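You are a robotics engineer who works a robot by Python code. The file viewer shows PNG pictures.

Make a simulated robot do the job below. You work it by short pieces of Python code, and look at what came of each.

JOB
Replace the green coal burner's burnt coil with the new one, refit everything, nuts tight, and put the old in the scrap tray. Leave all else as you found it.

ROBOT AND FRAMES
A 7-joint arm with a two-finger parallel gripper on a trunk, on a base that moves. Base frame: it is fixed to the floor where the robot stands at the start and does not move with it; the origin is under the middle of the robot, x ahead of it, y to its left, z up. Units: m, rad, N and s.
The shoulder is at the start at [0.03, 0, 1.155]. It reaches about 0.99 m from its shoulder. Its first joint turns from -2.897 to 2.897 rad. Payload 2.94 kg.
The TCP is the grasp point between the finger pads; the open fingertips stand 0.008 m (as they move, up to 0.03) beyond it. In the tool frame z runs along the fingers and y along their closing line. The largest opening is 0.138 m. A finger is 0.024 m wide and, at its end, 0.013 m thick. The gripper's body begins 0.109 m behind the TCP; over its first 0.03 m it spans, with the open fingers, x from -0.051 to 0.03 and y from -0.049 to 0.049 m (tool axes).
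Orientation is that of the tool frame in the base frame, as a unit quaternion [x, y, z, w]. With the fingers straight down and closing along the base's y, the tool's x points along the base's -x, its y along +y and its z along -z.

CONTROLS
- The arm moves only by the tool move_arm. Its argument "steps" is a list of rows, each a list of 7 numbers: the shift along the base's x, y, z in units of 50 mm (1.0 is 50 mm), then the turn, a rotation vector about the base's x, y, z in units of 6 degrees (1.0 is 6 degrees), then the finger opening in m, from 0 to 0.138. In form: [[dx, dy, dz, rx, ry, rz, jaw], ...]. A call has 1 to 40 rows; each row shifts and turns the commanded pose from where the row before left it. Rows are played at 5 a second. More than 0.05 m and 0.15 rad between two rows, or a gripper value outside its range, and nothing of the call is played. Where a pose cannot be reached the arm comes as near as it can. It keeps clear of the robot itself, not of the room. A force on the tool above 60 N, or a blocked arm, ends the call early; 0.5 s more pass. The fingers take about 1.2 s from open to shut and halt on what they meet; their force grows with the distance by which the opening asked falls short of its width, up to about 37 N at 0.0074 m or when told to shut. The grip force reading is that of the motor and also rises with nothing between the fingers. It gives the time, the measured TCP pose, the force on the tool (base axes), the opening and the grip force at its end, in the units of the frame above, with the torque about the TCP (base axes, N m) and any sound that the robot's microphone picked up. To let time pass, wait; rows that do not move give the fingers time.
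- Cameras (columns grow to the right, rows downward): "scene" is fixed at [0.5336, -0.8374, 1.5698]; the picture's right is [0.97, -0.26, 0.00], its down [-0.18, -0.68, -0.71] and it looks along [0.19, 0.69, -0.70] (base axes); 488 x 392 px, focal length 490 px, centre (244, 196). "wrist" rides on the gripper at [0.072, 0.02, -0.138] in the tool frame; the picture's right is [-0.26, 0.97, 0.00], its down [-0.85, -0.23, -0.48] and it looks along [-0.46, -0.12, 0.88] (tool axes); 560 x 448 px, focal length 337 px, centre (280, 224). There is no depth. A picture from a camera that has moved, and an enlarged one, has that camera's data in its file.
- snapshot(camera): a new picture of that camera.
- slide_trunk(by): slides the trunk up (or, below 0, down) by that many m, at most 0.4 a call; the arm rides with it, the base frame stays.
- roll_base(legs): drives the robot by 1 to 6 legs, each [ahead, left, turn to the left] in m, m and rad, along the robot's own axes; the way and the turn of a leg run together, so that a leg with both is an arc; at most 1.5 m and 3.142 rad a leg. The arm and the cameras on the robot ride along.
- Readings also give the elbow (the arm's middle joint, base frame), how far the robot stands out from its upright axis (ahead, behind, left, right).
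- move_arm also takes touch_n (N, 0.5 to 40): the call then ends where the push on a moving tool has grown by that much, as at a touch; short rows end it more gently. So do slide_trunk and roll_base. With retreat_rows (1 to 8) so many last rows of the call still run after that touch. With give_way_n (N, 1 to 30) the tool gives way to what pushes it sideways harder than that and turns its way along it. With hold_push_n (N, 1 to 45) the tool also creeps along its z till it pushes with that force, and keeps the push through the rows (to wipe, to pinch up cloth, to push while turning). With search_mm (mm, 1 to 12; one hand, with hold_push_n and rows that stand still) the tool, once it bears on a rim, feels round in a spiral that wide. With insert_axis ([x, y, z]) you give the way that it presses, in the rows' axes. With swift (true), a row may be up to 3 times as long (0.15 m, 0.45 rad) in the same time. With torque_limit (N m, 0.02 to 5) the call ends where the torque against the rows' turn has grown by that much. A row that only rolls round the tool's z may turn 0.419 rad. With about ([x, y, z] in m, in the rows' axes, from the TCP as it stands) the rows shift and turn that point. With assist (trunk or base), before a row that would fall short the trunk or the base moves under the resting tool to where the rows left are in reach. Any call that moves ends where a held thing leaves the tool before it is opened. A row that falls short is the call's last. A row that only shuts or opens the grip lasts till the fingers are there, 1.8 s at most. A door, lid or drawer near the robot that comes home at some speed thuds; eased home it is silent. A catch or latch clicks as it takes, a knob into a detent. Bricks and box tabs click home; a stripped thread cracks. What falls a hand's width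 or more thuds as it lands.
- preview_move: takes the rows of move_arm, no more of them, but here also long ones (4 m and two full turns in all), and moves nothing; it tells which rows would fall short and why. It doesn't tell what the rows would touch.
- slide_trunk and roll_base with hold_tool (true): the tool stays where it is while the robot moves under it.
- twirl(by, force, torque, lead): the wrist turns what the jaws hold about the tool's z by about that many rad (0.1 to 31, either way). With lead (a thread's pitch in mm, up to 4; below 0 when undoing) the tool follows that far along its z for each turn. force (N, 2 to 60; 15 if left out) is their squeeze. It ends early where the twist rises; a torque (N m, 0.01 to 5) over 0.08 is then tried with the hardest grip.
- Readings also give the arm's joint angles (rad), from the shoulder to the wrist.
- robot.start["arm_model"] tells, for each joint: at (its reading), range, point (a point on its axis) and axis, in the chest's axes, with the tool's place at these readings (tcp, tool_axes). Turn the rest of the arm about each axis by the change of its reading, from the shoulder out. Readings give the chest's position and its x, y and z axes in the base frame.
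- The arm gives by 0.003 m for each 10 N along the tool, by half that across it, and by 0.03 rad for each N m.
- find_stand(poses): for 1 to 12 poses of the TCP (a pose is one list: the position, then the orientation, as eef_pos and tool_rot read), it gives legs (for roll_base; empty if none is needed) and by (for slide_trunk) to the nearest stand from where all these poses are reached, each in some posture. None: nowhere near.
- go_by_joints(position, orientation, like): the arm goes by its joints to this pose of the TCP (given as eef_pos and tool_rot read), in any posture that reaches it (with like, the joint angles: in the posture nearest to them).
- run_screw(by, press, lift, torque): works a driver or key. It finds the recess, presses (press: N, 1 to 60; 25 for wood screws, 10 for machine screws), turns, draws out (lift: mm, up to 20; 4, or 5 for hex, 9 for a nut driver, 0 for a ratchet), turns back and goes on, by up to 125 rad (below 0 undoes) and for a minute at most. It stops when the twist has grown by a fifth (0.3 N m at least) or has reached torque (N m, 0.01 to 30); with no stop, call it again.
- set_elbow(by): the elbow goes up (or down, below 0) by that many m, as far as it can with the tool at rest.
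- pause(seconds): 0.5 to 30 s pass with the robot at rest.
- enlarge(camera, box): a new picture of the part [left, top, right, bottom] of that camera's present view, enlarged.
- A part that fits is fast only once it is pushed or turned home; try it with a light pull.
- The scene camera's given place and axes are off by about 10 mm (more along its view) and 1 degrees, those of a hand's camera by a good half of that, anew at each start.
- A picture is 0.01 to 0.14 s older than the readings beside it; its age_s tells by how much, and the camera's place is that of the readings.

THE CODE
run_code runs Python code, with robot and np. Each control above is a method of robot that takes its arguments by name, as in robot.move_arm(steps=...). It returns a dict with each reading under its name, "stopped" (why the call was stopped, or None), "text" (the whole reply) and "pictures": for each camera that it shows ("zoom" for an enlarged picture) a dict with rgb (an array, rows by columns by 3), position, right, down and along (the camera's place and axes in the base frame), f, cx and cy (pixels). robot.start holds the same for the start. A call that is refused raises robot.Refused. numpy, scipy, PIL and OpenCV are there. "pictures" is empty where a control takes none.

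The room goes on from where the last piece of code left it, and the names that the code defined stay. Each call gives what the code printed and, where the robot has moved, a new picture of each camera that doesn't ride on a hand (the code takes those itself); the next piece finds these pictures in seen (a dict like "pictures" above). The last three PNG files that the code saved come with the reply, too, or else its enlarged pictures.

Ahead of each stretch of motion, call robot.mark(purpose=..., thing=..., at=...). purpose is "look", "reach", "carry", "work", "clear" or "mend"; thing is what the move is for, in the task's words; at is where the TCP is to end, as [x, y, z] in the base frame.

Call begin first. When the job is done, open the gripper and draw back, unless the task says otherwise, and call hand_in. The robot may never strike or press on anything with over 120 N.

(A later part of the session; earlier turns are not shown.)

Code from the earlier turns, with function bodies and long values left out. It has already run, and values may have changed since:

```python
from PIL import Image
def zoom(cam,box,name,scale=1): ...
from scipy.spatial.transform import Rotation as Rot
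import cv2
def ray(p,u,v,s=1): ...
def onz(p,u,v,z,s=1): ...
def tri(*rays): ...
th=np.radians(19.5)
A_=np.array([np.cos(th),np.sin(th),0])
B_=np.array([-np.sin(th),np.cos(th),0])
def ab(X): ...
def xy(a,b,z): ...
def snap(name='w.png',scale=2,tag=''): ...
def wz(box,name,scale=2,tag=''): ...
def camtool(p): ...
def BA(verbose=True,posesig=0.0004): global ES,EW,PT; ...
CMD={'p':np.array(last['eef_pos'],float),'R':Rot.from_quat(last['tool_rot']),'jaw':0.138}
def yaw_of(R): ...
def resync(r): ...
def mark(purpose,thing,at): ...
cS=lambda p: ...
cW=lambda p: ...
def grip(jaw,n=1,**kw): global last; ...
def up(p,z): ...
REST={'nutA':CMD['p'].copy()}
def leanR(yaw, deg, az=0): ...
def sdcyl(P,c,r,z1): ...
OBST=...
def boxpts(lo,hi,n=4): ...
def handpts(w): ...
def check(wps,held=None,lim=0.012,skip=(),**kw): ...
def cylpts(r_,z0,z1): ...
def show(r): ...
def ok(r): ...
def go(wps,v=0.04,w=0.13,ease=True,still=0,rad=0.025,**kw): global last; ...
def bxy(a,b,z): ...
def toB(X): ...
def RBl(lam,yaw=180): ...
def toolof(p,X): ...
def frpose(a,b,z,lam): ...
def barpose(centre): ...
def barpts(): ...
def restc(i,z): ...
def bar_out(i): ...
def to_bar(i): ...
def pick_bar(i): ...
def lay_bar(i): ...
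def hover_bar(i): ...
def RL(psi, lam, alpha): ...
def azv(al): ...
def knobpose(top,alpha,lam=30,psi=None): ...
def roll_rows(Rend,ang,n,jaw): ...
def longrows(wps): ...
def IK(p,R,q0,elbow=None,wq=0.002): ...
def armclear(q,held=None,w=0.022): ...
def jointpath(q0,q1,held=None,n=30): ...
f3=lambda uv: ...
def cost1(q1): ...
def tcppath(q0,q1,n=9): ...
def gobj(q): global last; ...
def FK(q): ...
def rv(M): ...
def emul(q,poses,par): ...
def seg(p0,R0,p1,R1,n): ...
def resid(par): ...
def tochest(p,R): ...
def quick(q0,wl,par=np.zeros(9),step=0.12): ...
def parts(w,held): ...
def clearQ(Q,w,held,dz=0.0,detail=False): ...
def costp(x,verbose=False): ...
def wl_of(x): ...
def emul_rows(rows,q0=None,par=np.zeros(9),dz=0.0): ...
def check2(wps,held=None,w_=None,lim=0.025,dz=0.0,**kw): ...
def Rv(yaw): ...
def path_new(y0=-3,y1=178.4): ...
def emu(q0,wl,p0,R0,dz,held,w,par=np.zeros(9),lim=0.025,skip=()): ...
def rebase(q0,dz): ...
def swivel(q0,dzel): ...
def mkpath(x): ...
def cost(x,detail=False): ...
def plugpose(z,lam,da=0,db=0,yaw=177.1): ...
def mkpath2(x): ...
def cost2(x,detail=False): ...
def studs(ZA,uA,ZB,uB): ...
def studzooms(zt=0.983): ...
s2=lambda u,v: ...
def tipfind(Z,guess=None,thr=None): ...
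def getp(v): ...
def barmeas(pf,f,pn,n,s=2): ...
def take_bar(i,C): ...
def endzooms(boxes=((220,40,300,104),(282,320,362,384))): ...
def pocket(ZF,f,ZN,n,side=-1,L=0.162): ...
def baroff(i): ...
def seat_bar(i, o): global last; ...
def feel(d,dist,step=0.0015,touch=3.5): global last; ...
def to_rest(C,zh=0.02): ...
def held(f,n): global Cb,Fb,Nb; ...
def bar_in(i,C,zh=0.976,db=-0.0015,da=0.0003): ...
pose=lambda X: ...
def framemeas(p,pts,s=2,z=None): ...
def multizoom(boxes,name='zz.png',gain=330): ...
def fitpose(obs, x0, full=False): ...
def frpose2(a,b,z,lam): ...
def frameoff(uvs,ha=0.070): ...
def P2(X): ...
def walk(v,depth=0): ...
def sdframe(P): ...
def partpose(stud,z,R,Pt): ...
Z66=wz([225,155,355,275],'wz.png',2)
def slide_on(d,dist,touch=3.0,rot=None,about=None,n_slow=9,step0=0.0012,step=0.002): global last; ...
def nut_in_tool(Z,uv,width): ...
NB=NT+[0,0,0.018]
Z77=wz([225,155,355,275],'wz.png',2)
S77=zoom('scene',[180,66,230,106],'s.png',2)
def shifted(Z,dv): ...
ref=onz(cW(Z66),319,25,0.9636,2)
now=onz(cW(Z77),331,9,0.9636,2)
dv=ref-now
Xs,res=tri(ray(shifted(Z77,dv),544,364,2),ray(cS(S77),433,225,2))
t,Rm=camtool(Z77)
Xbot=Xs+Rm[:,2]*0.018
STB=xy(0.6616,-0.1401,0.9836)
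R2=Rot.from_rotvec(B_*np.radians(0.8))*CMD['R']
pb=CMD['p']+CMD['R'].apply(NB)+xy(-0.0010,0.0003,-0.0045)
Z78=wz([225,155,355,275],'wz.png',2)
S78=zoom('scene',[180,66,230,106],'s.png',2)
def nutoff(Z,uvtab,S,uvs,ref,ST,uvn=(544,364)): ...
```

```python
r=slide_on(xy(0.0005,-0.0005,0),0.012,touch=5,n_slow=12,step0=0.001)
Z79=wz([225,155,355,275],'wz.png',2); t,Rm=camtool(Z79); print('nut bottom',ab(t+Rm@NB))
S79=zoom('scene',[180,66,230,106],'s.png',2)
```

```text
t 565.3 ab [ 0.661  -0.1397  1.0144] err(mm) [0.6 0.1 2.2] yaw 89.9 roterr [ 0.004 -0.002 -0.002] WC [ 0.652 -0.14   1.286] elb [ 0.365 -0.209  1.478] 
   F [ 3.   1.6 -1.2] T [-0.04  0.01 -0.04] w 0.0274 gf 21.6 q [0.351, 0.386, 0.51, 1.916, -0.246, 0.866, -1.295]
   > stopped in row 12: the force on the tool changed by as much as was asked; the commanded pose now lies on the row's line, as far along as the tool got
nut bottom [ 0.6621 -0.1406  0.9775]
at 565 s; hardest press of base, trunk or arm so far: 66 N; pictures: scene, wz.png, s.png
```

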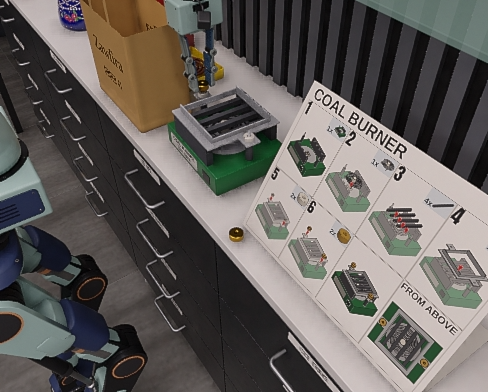

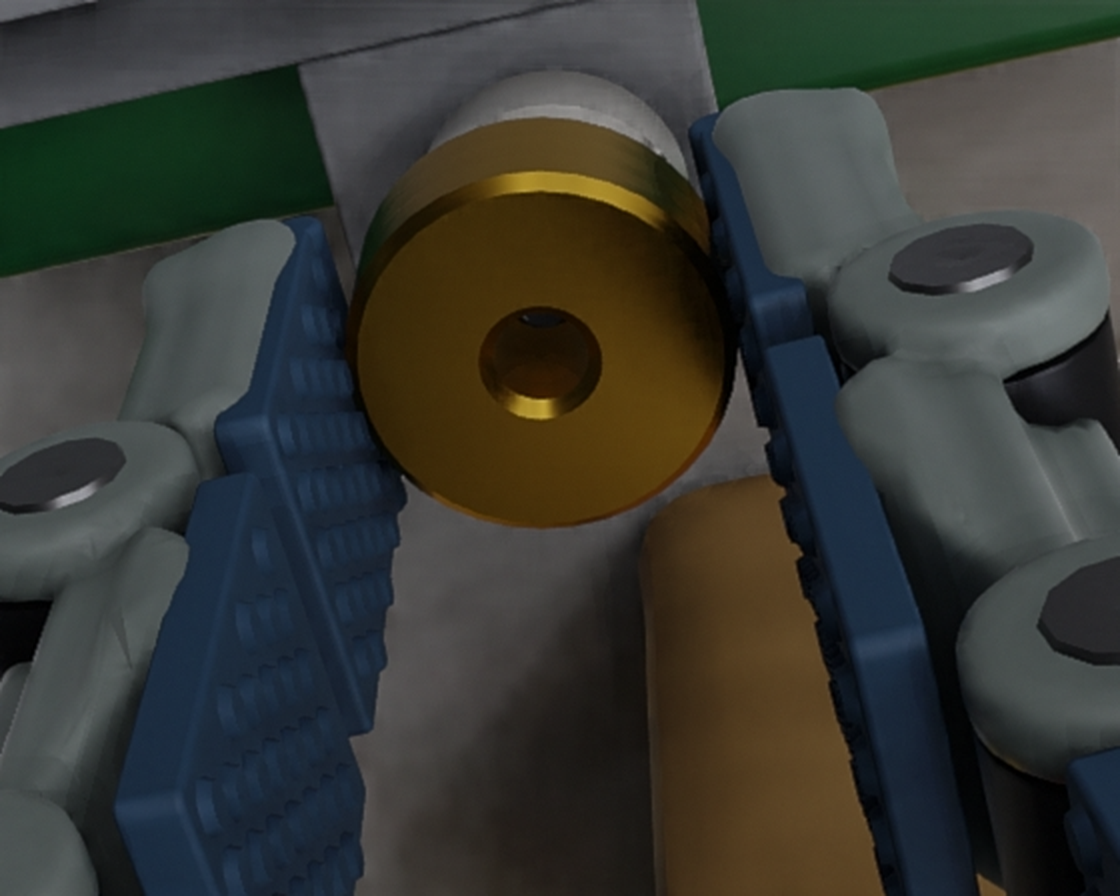

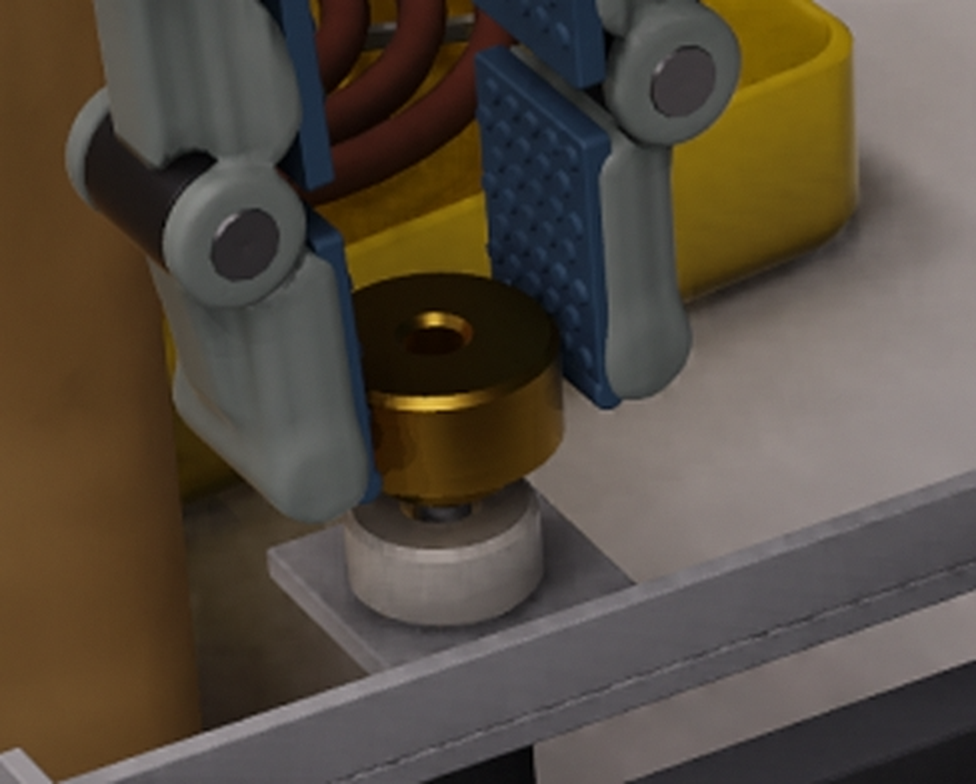

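```python
mark('work','nut on the left stud: screw on',up(PT['nutB'],1.010))
d=xy(0.0004,0.0002,-0.0005)
r=robot.move_arm(steps=[list(d/0.05)+[0,0,0,0.0225],[0,0,0,0,0,0,0.0225],[0,0,0,0,0,0,0.0225]]); last=r; CMD['p']=CMD['p']+d; show(r)
r=robot.twirl(by=6.3,force=18,lead=1.0); last=r; resync(r); CMD['jaw']=r['width']; show(r)
W80=snap('w.png',2)
S80=zoom('scene',[180,66,230,106],'s.png',2)
```

```text
t 565.9 ab [ 0.661  -0.1397  1.0144] err(mm) [ 0.2 -0.1  0. ] yaw 89.9 roterr [ 0.004 -0.002 -0.002] WC [ 0.652 -0.14   1.286] elb [ 0.365 -0.209  1.478] 
   F [3.6 0.1 0.1] T [0.   0.01 0.02] w 0.0274 gf 22.2 q [0.351, 0.386, 0.51, 1.916, -0.248, 0.866, -1.293]
   > mean force: [2.64, 1.69, -0.56]
t 583.5 ab [ 0.6618 -0.1394  1.0134] err(mm) [0. 0. 0.] yaw -90.7 roterr [0. 0. 0.] WC [ 0.652 -0.14   1.285] elb [ 0.36  -0.097  1.476] 
   F [-0.6  0.4 -0.7] T [-0.   -0.01  0.  ] w 0.0415 gf 0.0 q [-0.557, 0.405, -0.588, 1.915, 0.291, 0.871, 1.398]
   > mean force: [-0.03, -0.05, 0.07]
   > fingers rolled: 6.301
   > strokes: 3
at 584 s; hardest press of base, trunk or arm so far: 66 N; pictures: scene, w.png, s.png
```

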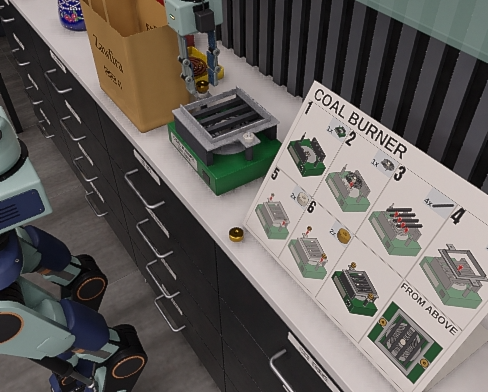

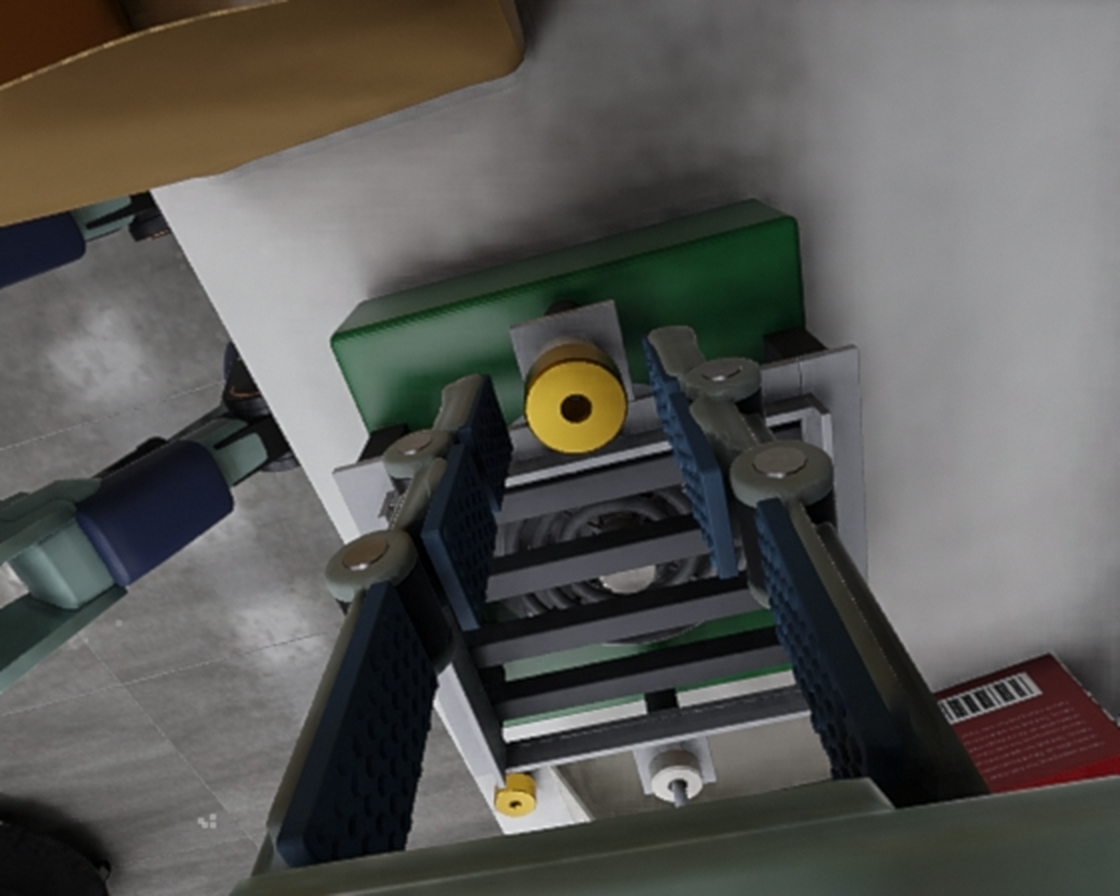

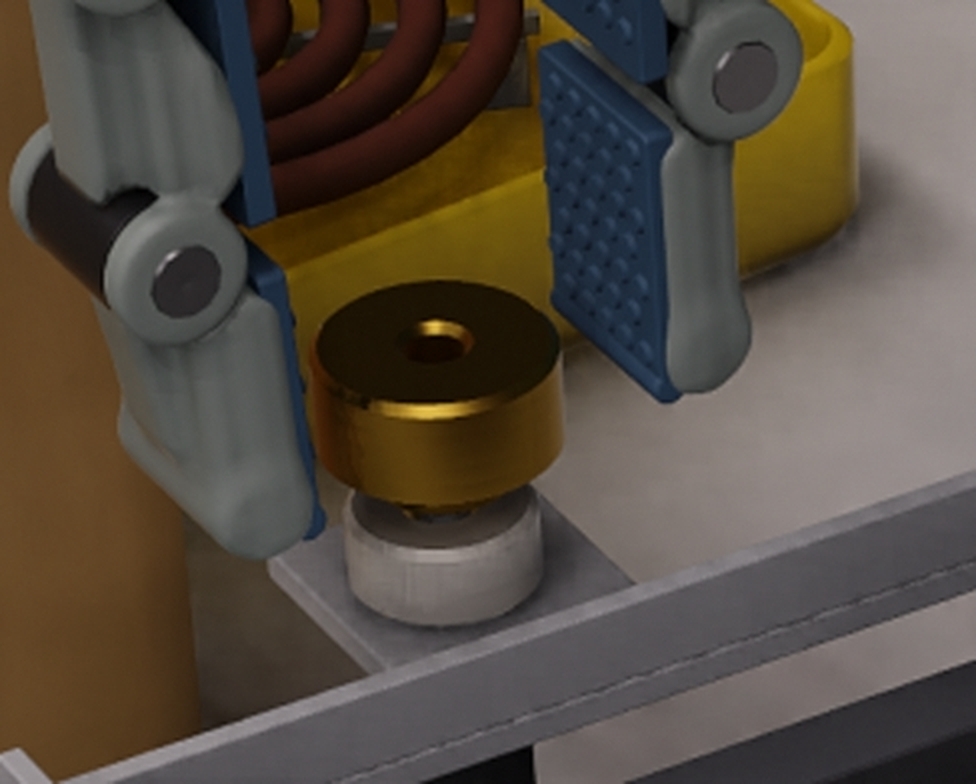

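```python
r=robot.twirl(by=31,force=18,lead=1.0); last=r; resync(r); CMD['jaw']=r['width']; show(r)
W81=snap('w.png',2)
S81=zoom('scene',[180,66,230,106],'s.png',2)
```

```text
t 670.5 ab [ 0.6621 -0.1395  1.0092] err(mm) [0. 0. 0.] yaw 10.5 roterr [0. 0. 0.] WC [ 0.652 -0.138  1.281] elb [ 0.364 -0.14   1.484] 
   F [0.3 0.2 0. ] T [ 0.02 -0.02  0.  ] w 0.0415 gf 0.1 q [-0.234, 0.358, -0.188, 1.922, 0.079, 0.833, -0.188]
   > mean force: [-0.04, -0.09, -0.09]
   > fingers rolled: 20.176
   > strokes: 11
   > stopped: it turns too hard, or the strokes slip, at about 0.39 N m
at 671 s; hardest press of base, trunk or arm so far: 66 N; pictures: scene, w.png, s.png
```

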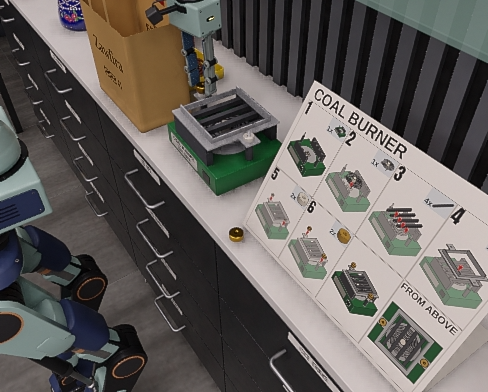

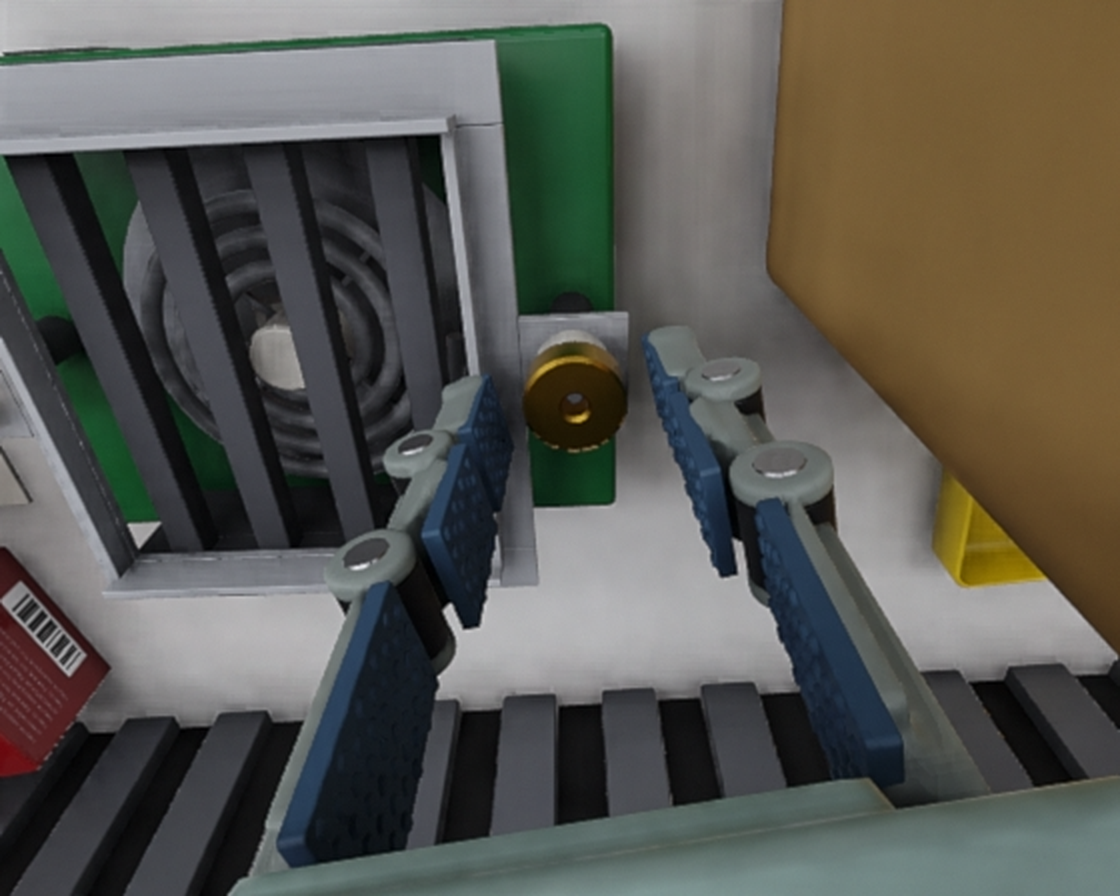

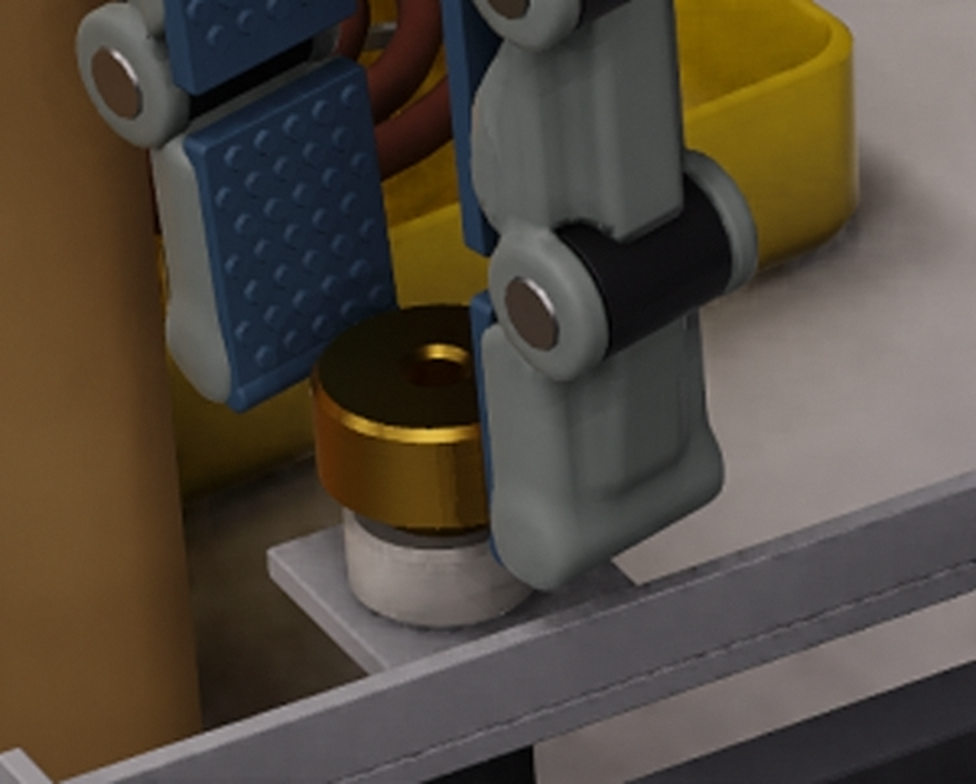

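```python
mark('work','nut on the left stud: tighten',up(PT['nutB'],1.009))
r=robot.twirl(by=0.5,force=37,torque=0.6,lead=1.0); last=r; resync(r); CMD['jaw']=r['width']; show(r)
S82=zoom('scene',[180,66,230,106],'s.png',2)
S82b=zoom('scene',[160,80,290,184],'s2.png',2)
```

```text
t 675.8 ab [ 0.6624 -0.1394  1.009 ] err(mm) [0. 0. 0.] yaw -18.1 roterr [0. 0. 0.] WC [ 0.652 -0.138  1.281] elb [ 0.362 -0.136  1.482] 
   F [-0.   0.8  0. ] T [ 0.   -0.02  0.02] w 0.0405 gf 0.1 q [-0.267, 0.363, -0.229, 1.922, 0.096, 0.833, 0.298]
   > mean force: [-0.06, -0.03, -0.32]
   > fingers rolled: 0.506
   > strokes: 1
at 676 s; hardest press of base, trunk or arm so far: 66 N; pictures: scene, s.png, s2.png
```

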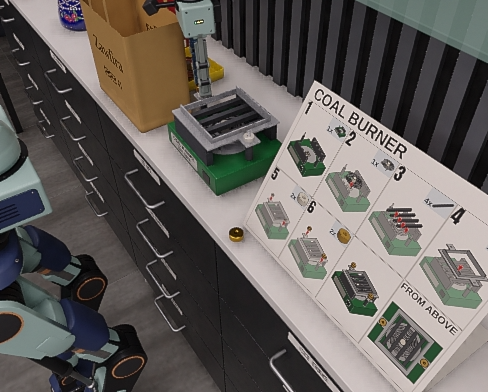

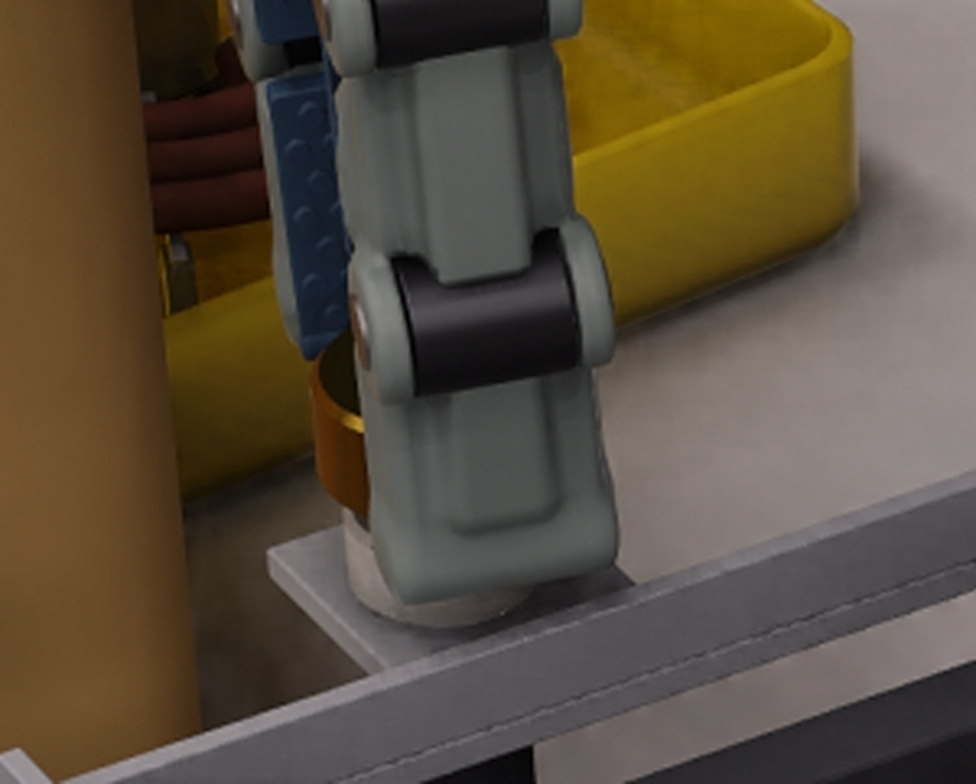

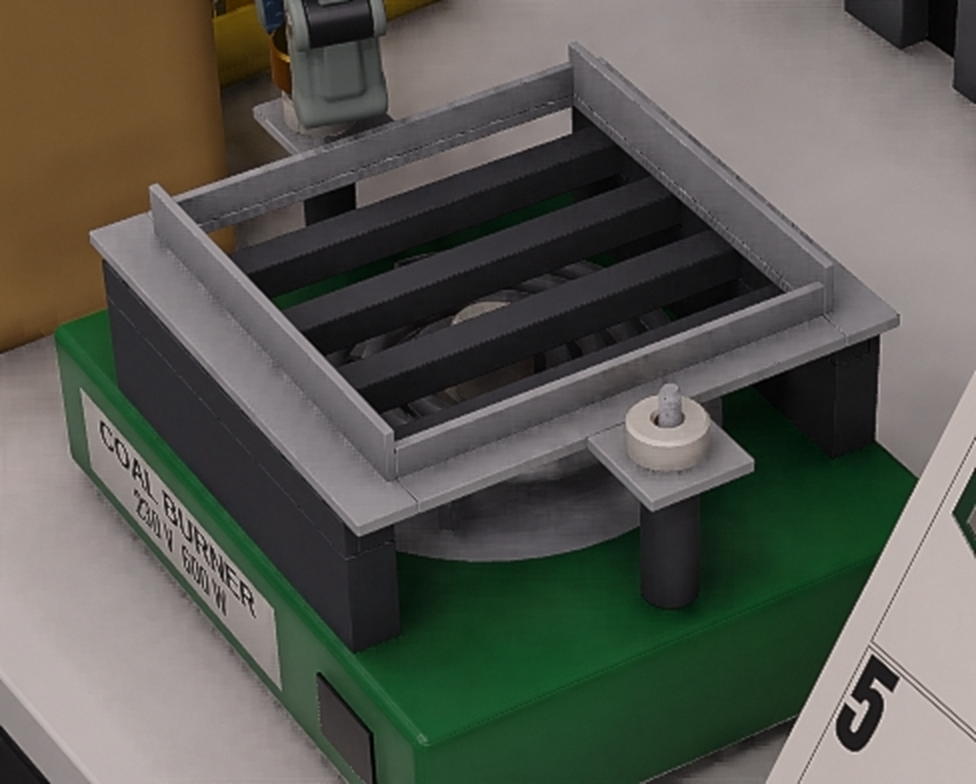

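```python
def rolltest(ang,lim,n=None):
    global last
    n=n or max(1,int(round(abs(ang)/0.04))); zt=CMD['R'].apply([0,0,1]); rv_=zt*ang/n
    rows=[[0,0,0]+[float(x) for x in np.degrees(rv_)/6]+[0.0]]*n+[[0,0,0,0,0,0,0.0]]*2
    y0=yaw_of(Rot.from_quat(last['tool_rot']))
    r=robot.move_arm(steps=rows,torque_limit=lim); last=r
    CMD['R']=Rot.from_rotvec(zt*ang)*CMD['R']; CMD['jaw']=0.0; show(r)
    if r['stopped']: CMD['R']=Rot.from_quat(r['tool_rot'])
    print('turned',round(y0-yaw_of(Rot.from_quat(r['tool_rot'])),3),'Tz',round(float(np.array(r['wrist_torque'])@zt),3)); return r
Za=wz([255,170,325,226],'za.png',2)
r=grip(0.0,2)
r=rolltest(0.16,0.62)
Zb=wz([255,170,325,226],'zb.png',2)
S83=zoom('scene',[160,80,290,184],'s2.png',2)
```

```text
t 676.8 ab [ 0.6622 -0.1399  1.009 ] err(mm) [-0.2 -0.5  0. ] yaw -18.1 roterr [-0.002 -0.    -0.   ] WC [ 0.652 -0.138  1.281] elb [ 0.362 -0.137  1.48 ] 
   F [-1.  -1.9  0.8] T [-0.06  0.02  0.01] w 0.0281 gf 36.9 q [-0.269, 0.363, -0.229, 1.922, 0.096, 0.833, 0.3]
   > mean force: [-0.04, -0.55, 0.01]
t 678.5 ab [ 0.6622 -0.14    1.009 ] err(mm) [-0.2 -0.6  0. ] yaw -27.2 roterr [-0.001 -0.001  0.002] WC [ 0.652 -0.138  1.281] elb [ 0.36  -0.131  1.484] 
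   F [ 0.3 -0.7 -0.6] T [-0.11 -0.    0.09] w 0.0276 gf 36.8 q [-0.295, 0.363, -0.26, 1.923, 0.11, 0.831, 0.447]
   > mean force: [1.04, -1.81, 0.36]
turned 0.158 Tz -0.094
at 679 s; hardest press of base, trunk or arm so far: 66 N; pictures: scene, za.png, zb.png, s2.png
```

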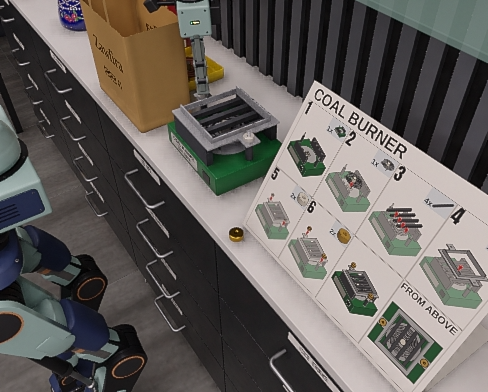

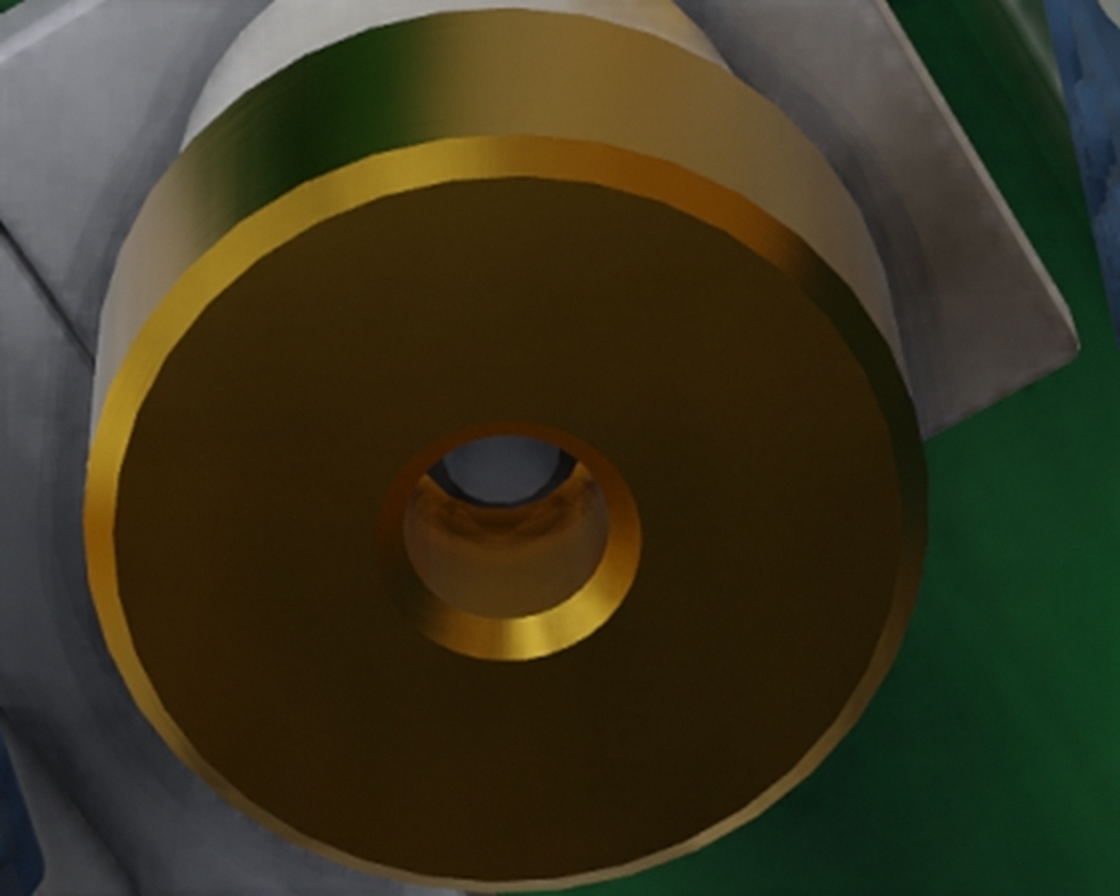

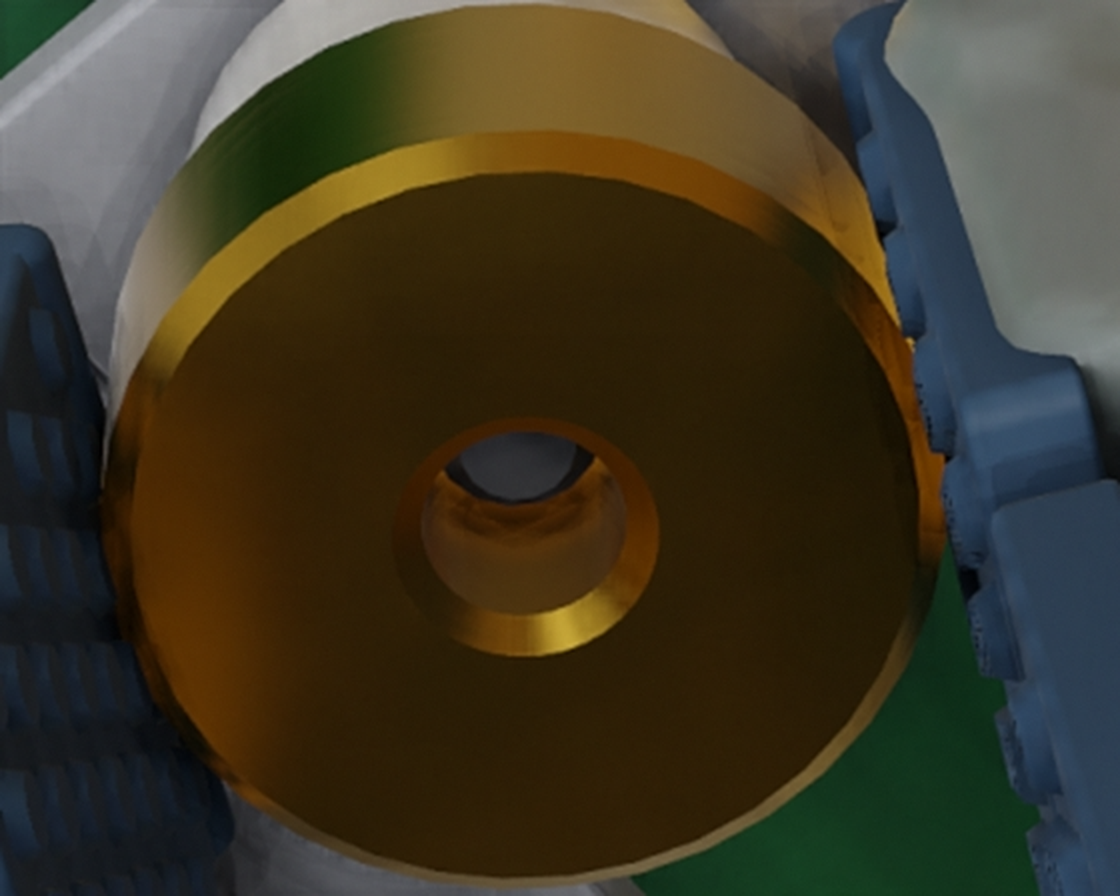

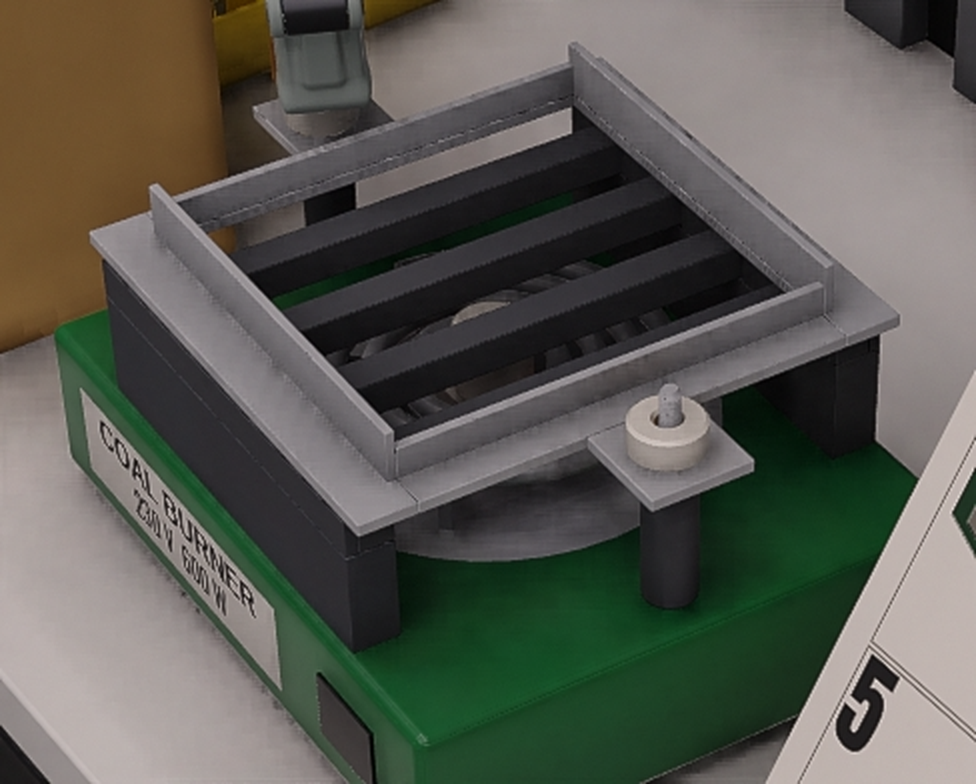

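```python
r=rolltest(0.6,0.45,n=12)
print(r['text'])
Zc=wz([255,170,325,226],'zb.png',2)
S84=zoom('scene',[160,80,290,184],'s2.png',2)
```

```text
t 683.0 ab [ 0.6616 -0.1402  1.0093] err(mm) [-0.8 -0.8  0.3] yaw -61.4 roterr [-0.004  0.007  0.006] WC [ 0.653 -0.138  1.281] elb [ 0.363 -0.121  1.479] 
   F [-1.5 -2.7 -0.2] T [-0.15  0.09  0.25] w 0.0281 gf 37.1 q [-0.386, 0.38, -0.374, 1.916, 0.171, 0.845, 0.988]
   > mean force: [-0.4, -3.05, -0.31]
turned 0.596 Tz -0.256
time_s: 683.0
eef_pos: [0.6704, 0.0887, 1.0093]
tool_rot: [0.357, 0.934, 0.007, 0.014]
wrist_force: [-0.5, -3.0, -0.2]
mean force: [-0.4, -3.05, -0.31]
wrist_torque: [-0.17, 0.03, 0.25]
width: 0.0281
gripper_force: 37.1
joint angles: [-0.386, 0.38, -0.374, 1.916, 0.171, 0.845, 0.988]
elbow: [0.3821, 0.0074, 1.4787]
joints allow a turn about the tool's z of: [2.793, -5.061]
trunk travel left (down, up): [-0.376, 0.077]
robot x, y, heading: [0.2215, -0.0982, 0.333]
stands out: [0.537, 0.283, 0.283, 0.283]
chest position: [0.2224, -0.0989, 1.1562]
chest axes: [[0.9454, 0.326, 0.0001], [-0.326, 0.9454, 0.0003], [0.0, -0.0003, 1.0]]
hardest press of base, trunk or arm so far: 66 N
stops so far: 1
at 683 s; hardest press of base, trunk or arm so far: 66 N; pictures: scene, zb.png, s2.png
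```

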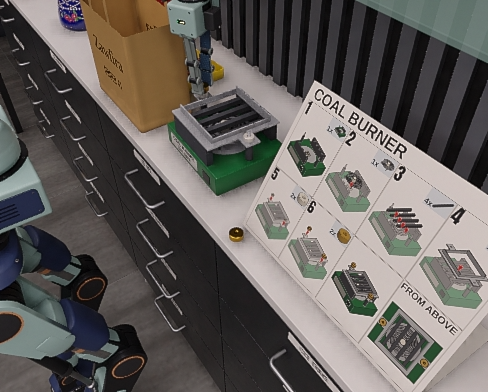

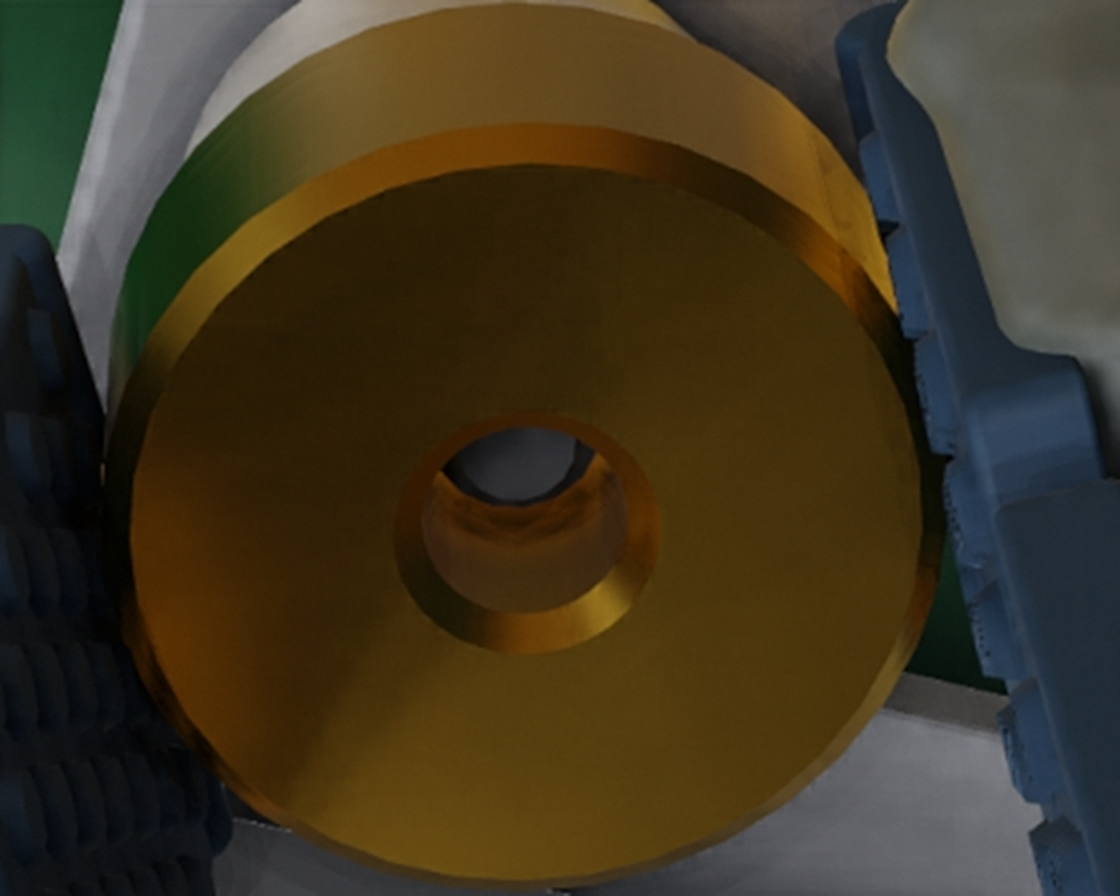

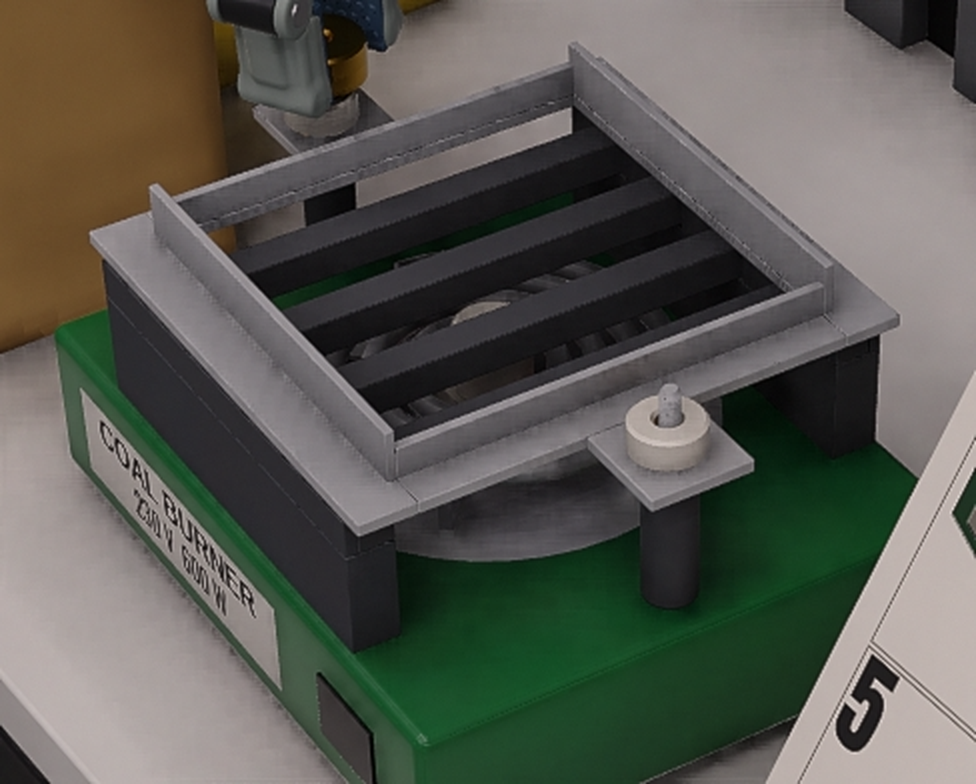

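```python
from scipy.ndimage import map_coordinates
def facets(Z,uv,r0=0.013,sect=(-75,75),show_=True,dd=0.0195):
    # edge radius of the top face against the chamfer on the camera side, in world angle
    c=cW(Z); t,Rm=camtool(Z); z=(t+Rm@[0,0,dd])[2]; C=onz(c,*uv,z,2)
    az0=np.arctan2(*(np.array(c['position'])-C)[[1,0]])
    ang=az0+np.radians(np.arange(sect[0],sect[1],0.25)); rs=np.arange(r0-0.0008,r0+0.0008,0.00001)
    X=C+np.stack([np.cos(ang)[:,None]*rs,np.sin(ang)[:,None]*rs,0*ang[:,None]*rs],-1)
    D=X-c['position']; zz=D@c['along']; u=c['cx']+c['f']*(D@c['right'])/zz; v=c['cy']+c['f']*(D@c['down'])/zz
    g=sum(map_coordinates(Z['rgb'][...,k].astype(float),[v,u],order=3) for k in range(3))
    return ang,rs,g
def phase(Z,uv,r0,sect):
    ang,rs,g=facets(Z,uv,r0,sect)
    dg=np.abs(np.gradient(cv2.GaussianBlur(g,(0,0),3),axis=1)); 
    k=dg.argmax(1); km=cv2.medianBlur(k.astype(np.float32)[:,None],5)[:,0]
    pf_=np.polyval(np.polyfit(ang-ang.mean(),km,3),ang-ang.mean())
    w=dg**3*np.exp(-((np.arange(len(rs))[None]-pf_[:,None])/20)**2); e=(w*rs).sum(1)/w.sum(1)
    e=e-np.polyval(np.polyfit(ang-ang.mean(),e,6),ang-ang.mean()); e=np.clip(e,-6e-5,6e-5)
    out={N:np.sum(e*np.hanning(len(e))*np.exp(-1j*N*ang))/np.hanning(len(e)).sum()*2 for N in (16,20,24,28,30,32,36,40,48)}
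    print({N:(round(abs(v)*1e6),round(float(np.degrees(-np.angle(v))/N%(360/N)),1)) for N,v in out.items()},'yaw %.1f'%np.degrees(yaw_of(Rot.from_matrix(camtool(Z)[1]))-th)); return g
G=[phase(Z,uv,0.013,(-60,60)) for Z,uv in ((Za,(509,541)),(Zb,(526,537)),(Zc,(527,533)))]
Image.fromarray(np.clip(np.vstack([cv2.resize(g.T,(960,240)) for g in G])/3*1.6,0,255).astype(np.uint8)).save('m.png')
```

```text
{16: (1, 0.1), 20: (1, 17.8), 24: (1, 14.5), 28: (1, 12.3), 30: (2, 10.7), 32: (6, 7.6), 36: (18, 5.3), 40: (6, 4.0), 48: (2, 1.1)} yaw -18.0
{16: (2, 4.9), 20: (1, 12.6), 24: (2, 1.9), 28: (1, 7.0), 30: (0, 10.4), 32: (6, 7.5), 36: (17, 4.8), 40: (6, 2.5), 48: (2, 7.1)} yaw -27.2
{16: (2, 5.3), 20: (1, 1.5), 24: (3, 6.3), 28: (1, 8.4), 30: (1, 11.8), 32: (4, 9.3), 36: (11, 3.7), 40: (5, 0.6), 48: (3, 4.2)} yaw -61.2
at 683 s; hardest press of base, trunk or arm so far: 66 N; pictures: m.png
```

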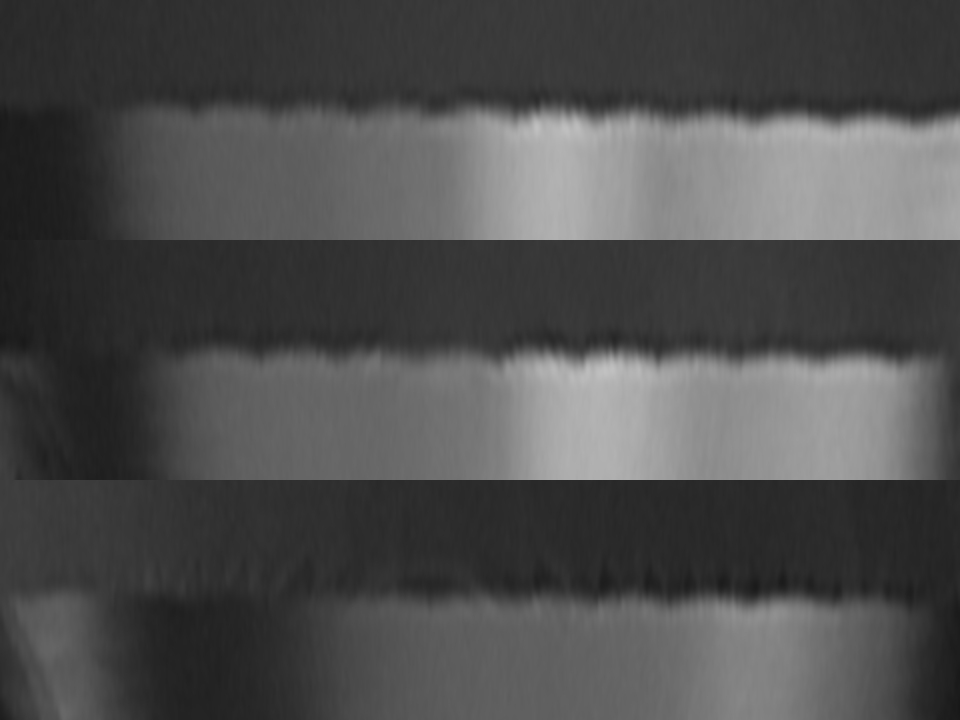

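```python
CMD['R']=Rot.from_quat(last['tool_rot'])
OBST['nutB']=lambda P:sdcyl(P,[0.6615,-0.14],0.014,0.991)
p0=CMD['p'].copy(); pn=REST['nutA']; print(ab(pn))
wl=[(p0+[0,0,0.02]-0.001*A_,leanR(-61,2.8),0.04,0.01),(xy(0.635,-0.19,1.04),leanR(-50,2),0.04,0.035),(xy(0.548,-0.44,1.02),Rv(0),0.04,0.04),(up(pn,0.97),Rv(0),0.04,0.03),(up(pn,0.918),Rv(0),0.04,0.02)]
rows=check2(wl,None,0.04,lim=0.025)
rows=check2(wl+[(up(pn,0.896),Rv(0),0.04,0.02)],None,0.04,lim=0.025)
```

```text
[ 0.5449 -0.451   0.8944]
16 rows q [ 0.42  0.55 -0.32  2.    0.28  0.64 -0.94] elb [ 0.398 -0.267  1.451] minq2 0.25 dq 0.11 {'fore-shelf': (7, 0), 'link7-shelf': (14, 0), 'WC-shelf': (7, 0), 'finger-board': (22, 15), 'finger-studB': (16, 0), 'finger-frame': (7, 0), 'finger-spB': (13, 0), 'finger-nutB': (4, 0)}
16 rows q [ 0.32  0.57 -0.45  2.    0.39  0.66 -1.03] elb [ 0.41  -0.252  1.447] minq2 0.25 dq 0.12 {'fore-shelf': (7, 0), 'link7-shelf': (14, 0), 'WC-shelf': (7, 0), 'finger-board': (22, 15), 'finger-studB': (16, 0), 'finger-frame': (7, 0), 'finger-spB': (13, 0), 'finger-nutB': (4, 0)}
every row is in reach
17 rows q [ 0.44  0.59 -0.3   2.    0.3   0.59 -0.96] elb [ 0.408 -0.275  1.44 ] minq2 0.25 dq 0.11 {'fore-shelf': (7, 0), 'link7-shelf': (14, 0), 'WC-shelf': (7, 0), 'finger-board': (11, 16), 'finger-studB': (16, 0), 'finger-counter': (8, 16), 'finger-frame': (7, 0), 'finger-spB': (13, 0), 'finger-nutB': (4, 0)}
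17 rows q [ 0.34  0.61 -0.42  2.    0.42  0.61 -1.06] elb [ 0.421 -0.26   1.436] minq2 0.25 dq 0.12 {'fore-shelf': (7, 0), 'link7-shelf': (14, 0), 'WC-shelf': (7, 0), 'finger-board': (11, 16), 'finger-studB': (16, 0), 'finger-counter': (8, 16), 'finger-frame': (7, 0), 'finger-spB': (13, 0), 'finger-nutB': (4, 0)}
every row is in reach
at 683 s; hardest press of base, trunk or arm so far: 66 N; pictures: scene
```

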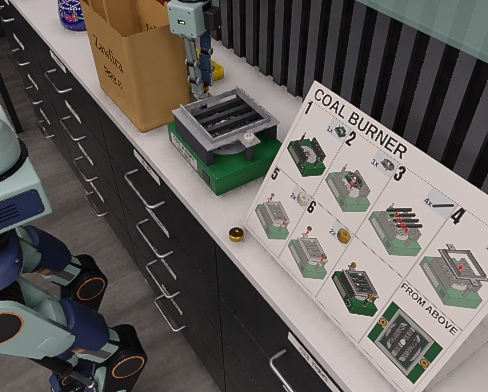

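```python
mark('clear','nut on the left stud, tight',p0+[0,0,0.02])
r=grip(0.04)
mark('reach','nut for the right stud',pn)
r=go(wl,still=1); CMD['w']=0.04
Z85=wz([225,155,355,275],'wz.png',2)
S85=zoom('scene',[180,66,230,106],'s.png',2)
```

```text
t 683.6 ab [ 0.6621 -0.1388  1.0101] err(mm) [-0.3  0.6  1.1] yaw -61.4 roterr [ 0.009 -0.004  0.   ] WC [ 0.652 -0.139  1.282] elb [ 0.362 -0.12   1.479] 
   F [-0.3 -0.5  0.5] T [-0.02  0.01  0.02] w 0.0403 gf 0.0 q [-0.38, 0.377, -0.37, 1.92, 0.178, 0.84, 0.981]
   > mean force: [-0.2, -1.26, -0.32]
t 687.2 ab [ 0.5448 -0.4514  0.9189] err(mm) [-0.2 -0.4  0.9] yaw -0.6 roterr [ 0.009  0.006 -0.011] WC [ 0.545 -0.454  1.191] elb [ 0.395 -0.269  1.447] 
   F [-0.6 -1.  -0.1] T [ 0.   -0.02 -0.01] w 0.0403 gf 0.0 q [0.436, 0.541, -0.312, 1.991, 0.274, 0.658, -0.925]
at 687 s; hardest press of base, trunk or arm so far: 66 N; pictures: scene, wz.png, s.png
```

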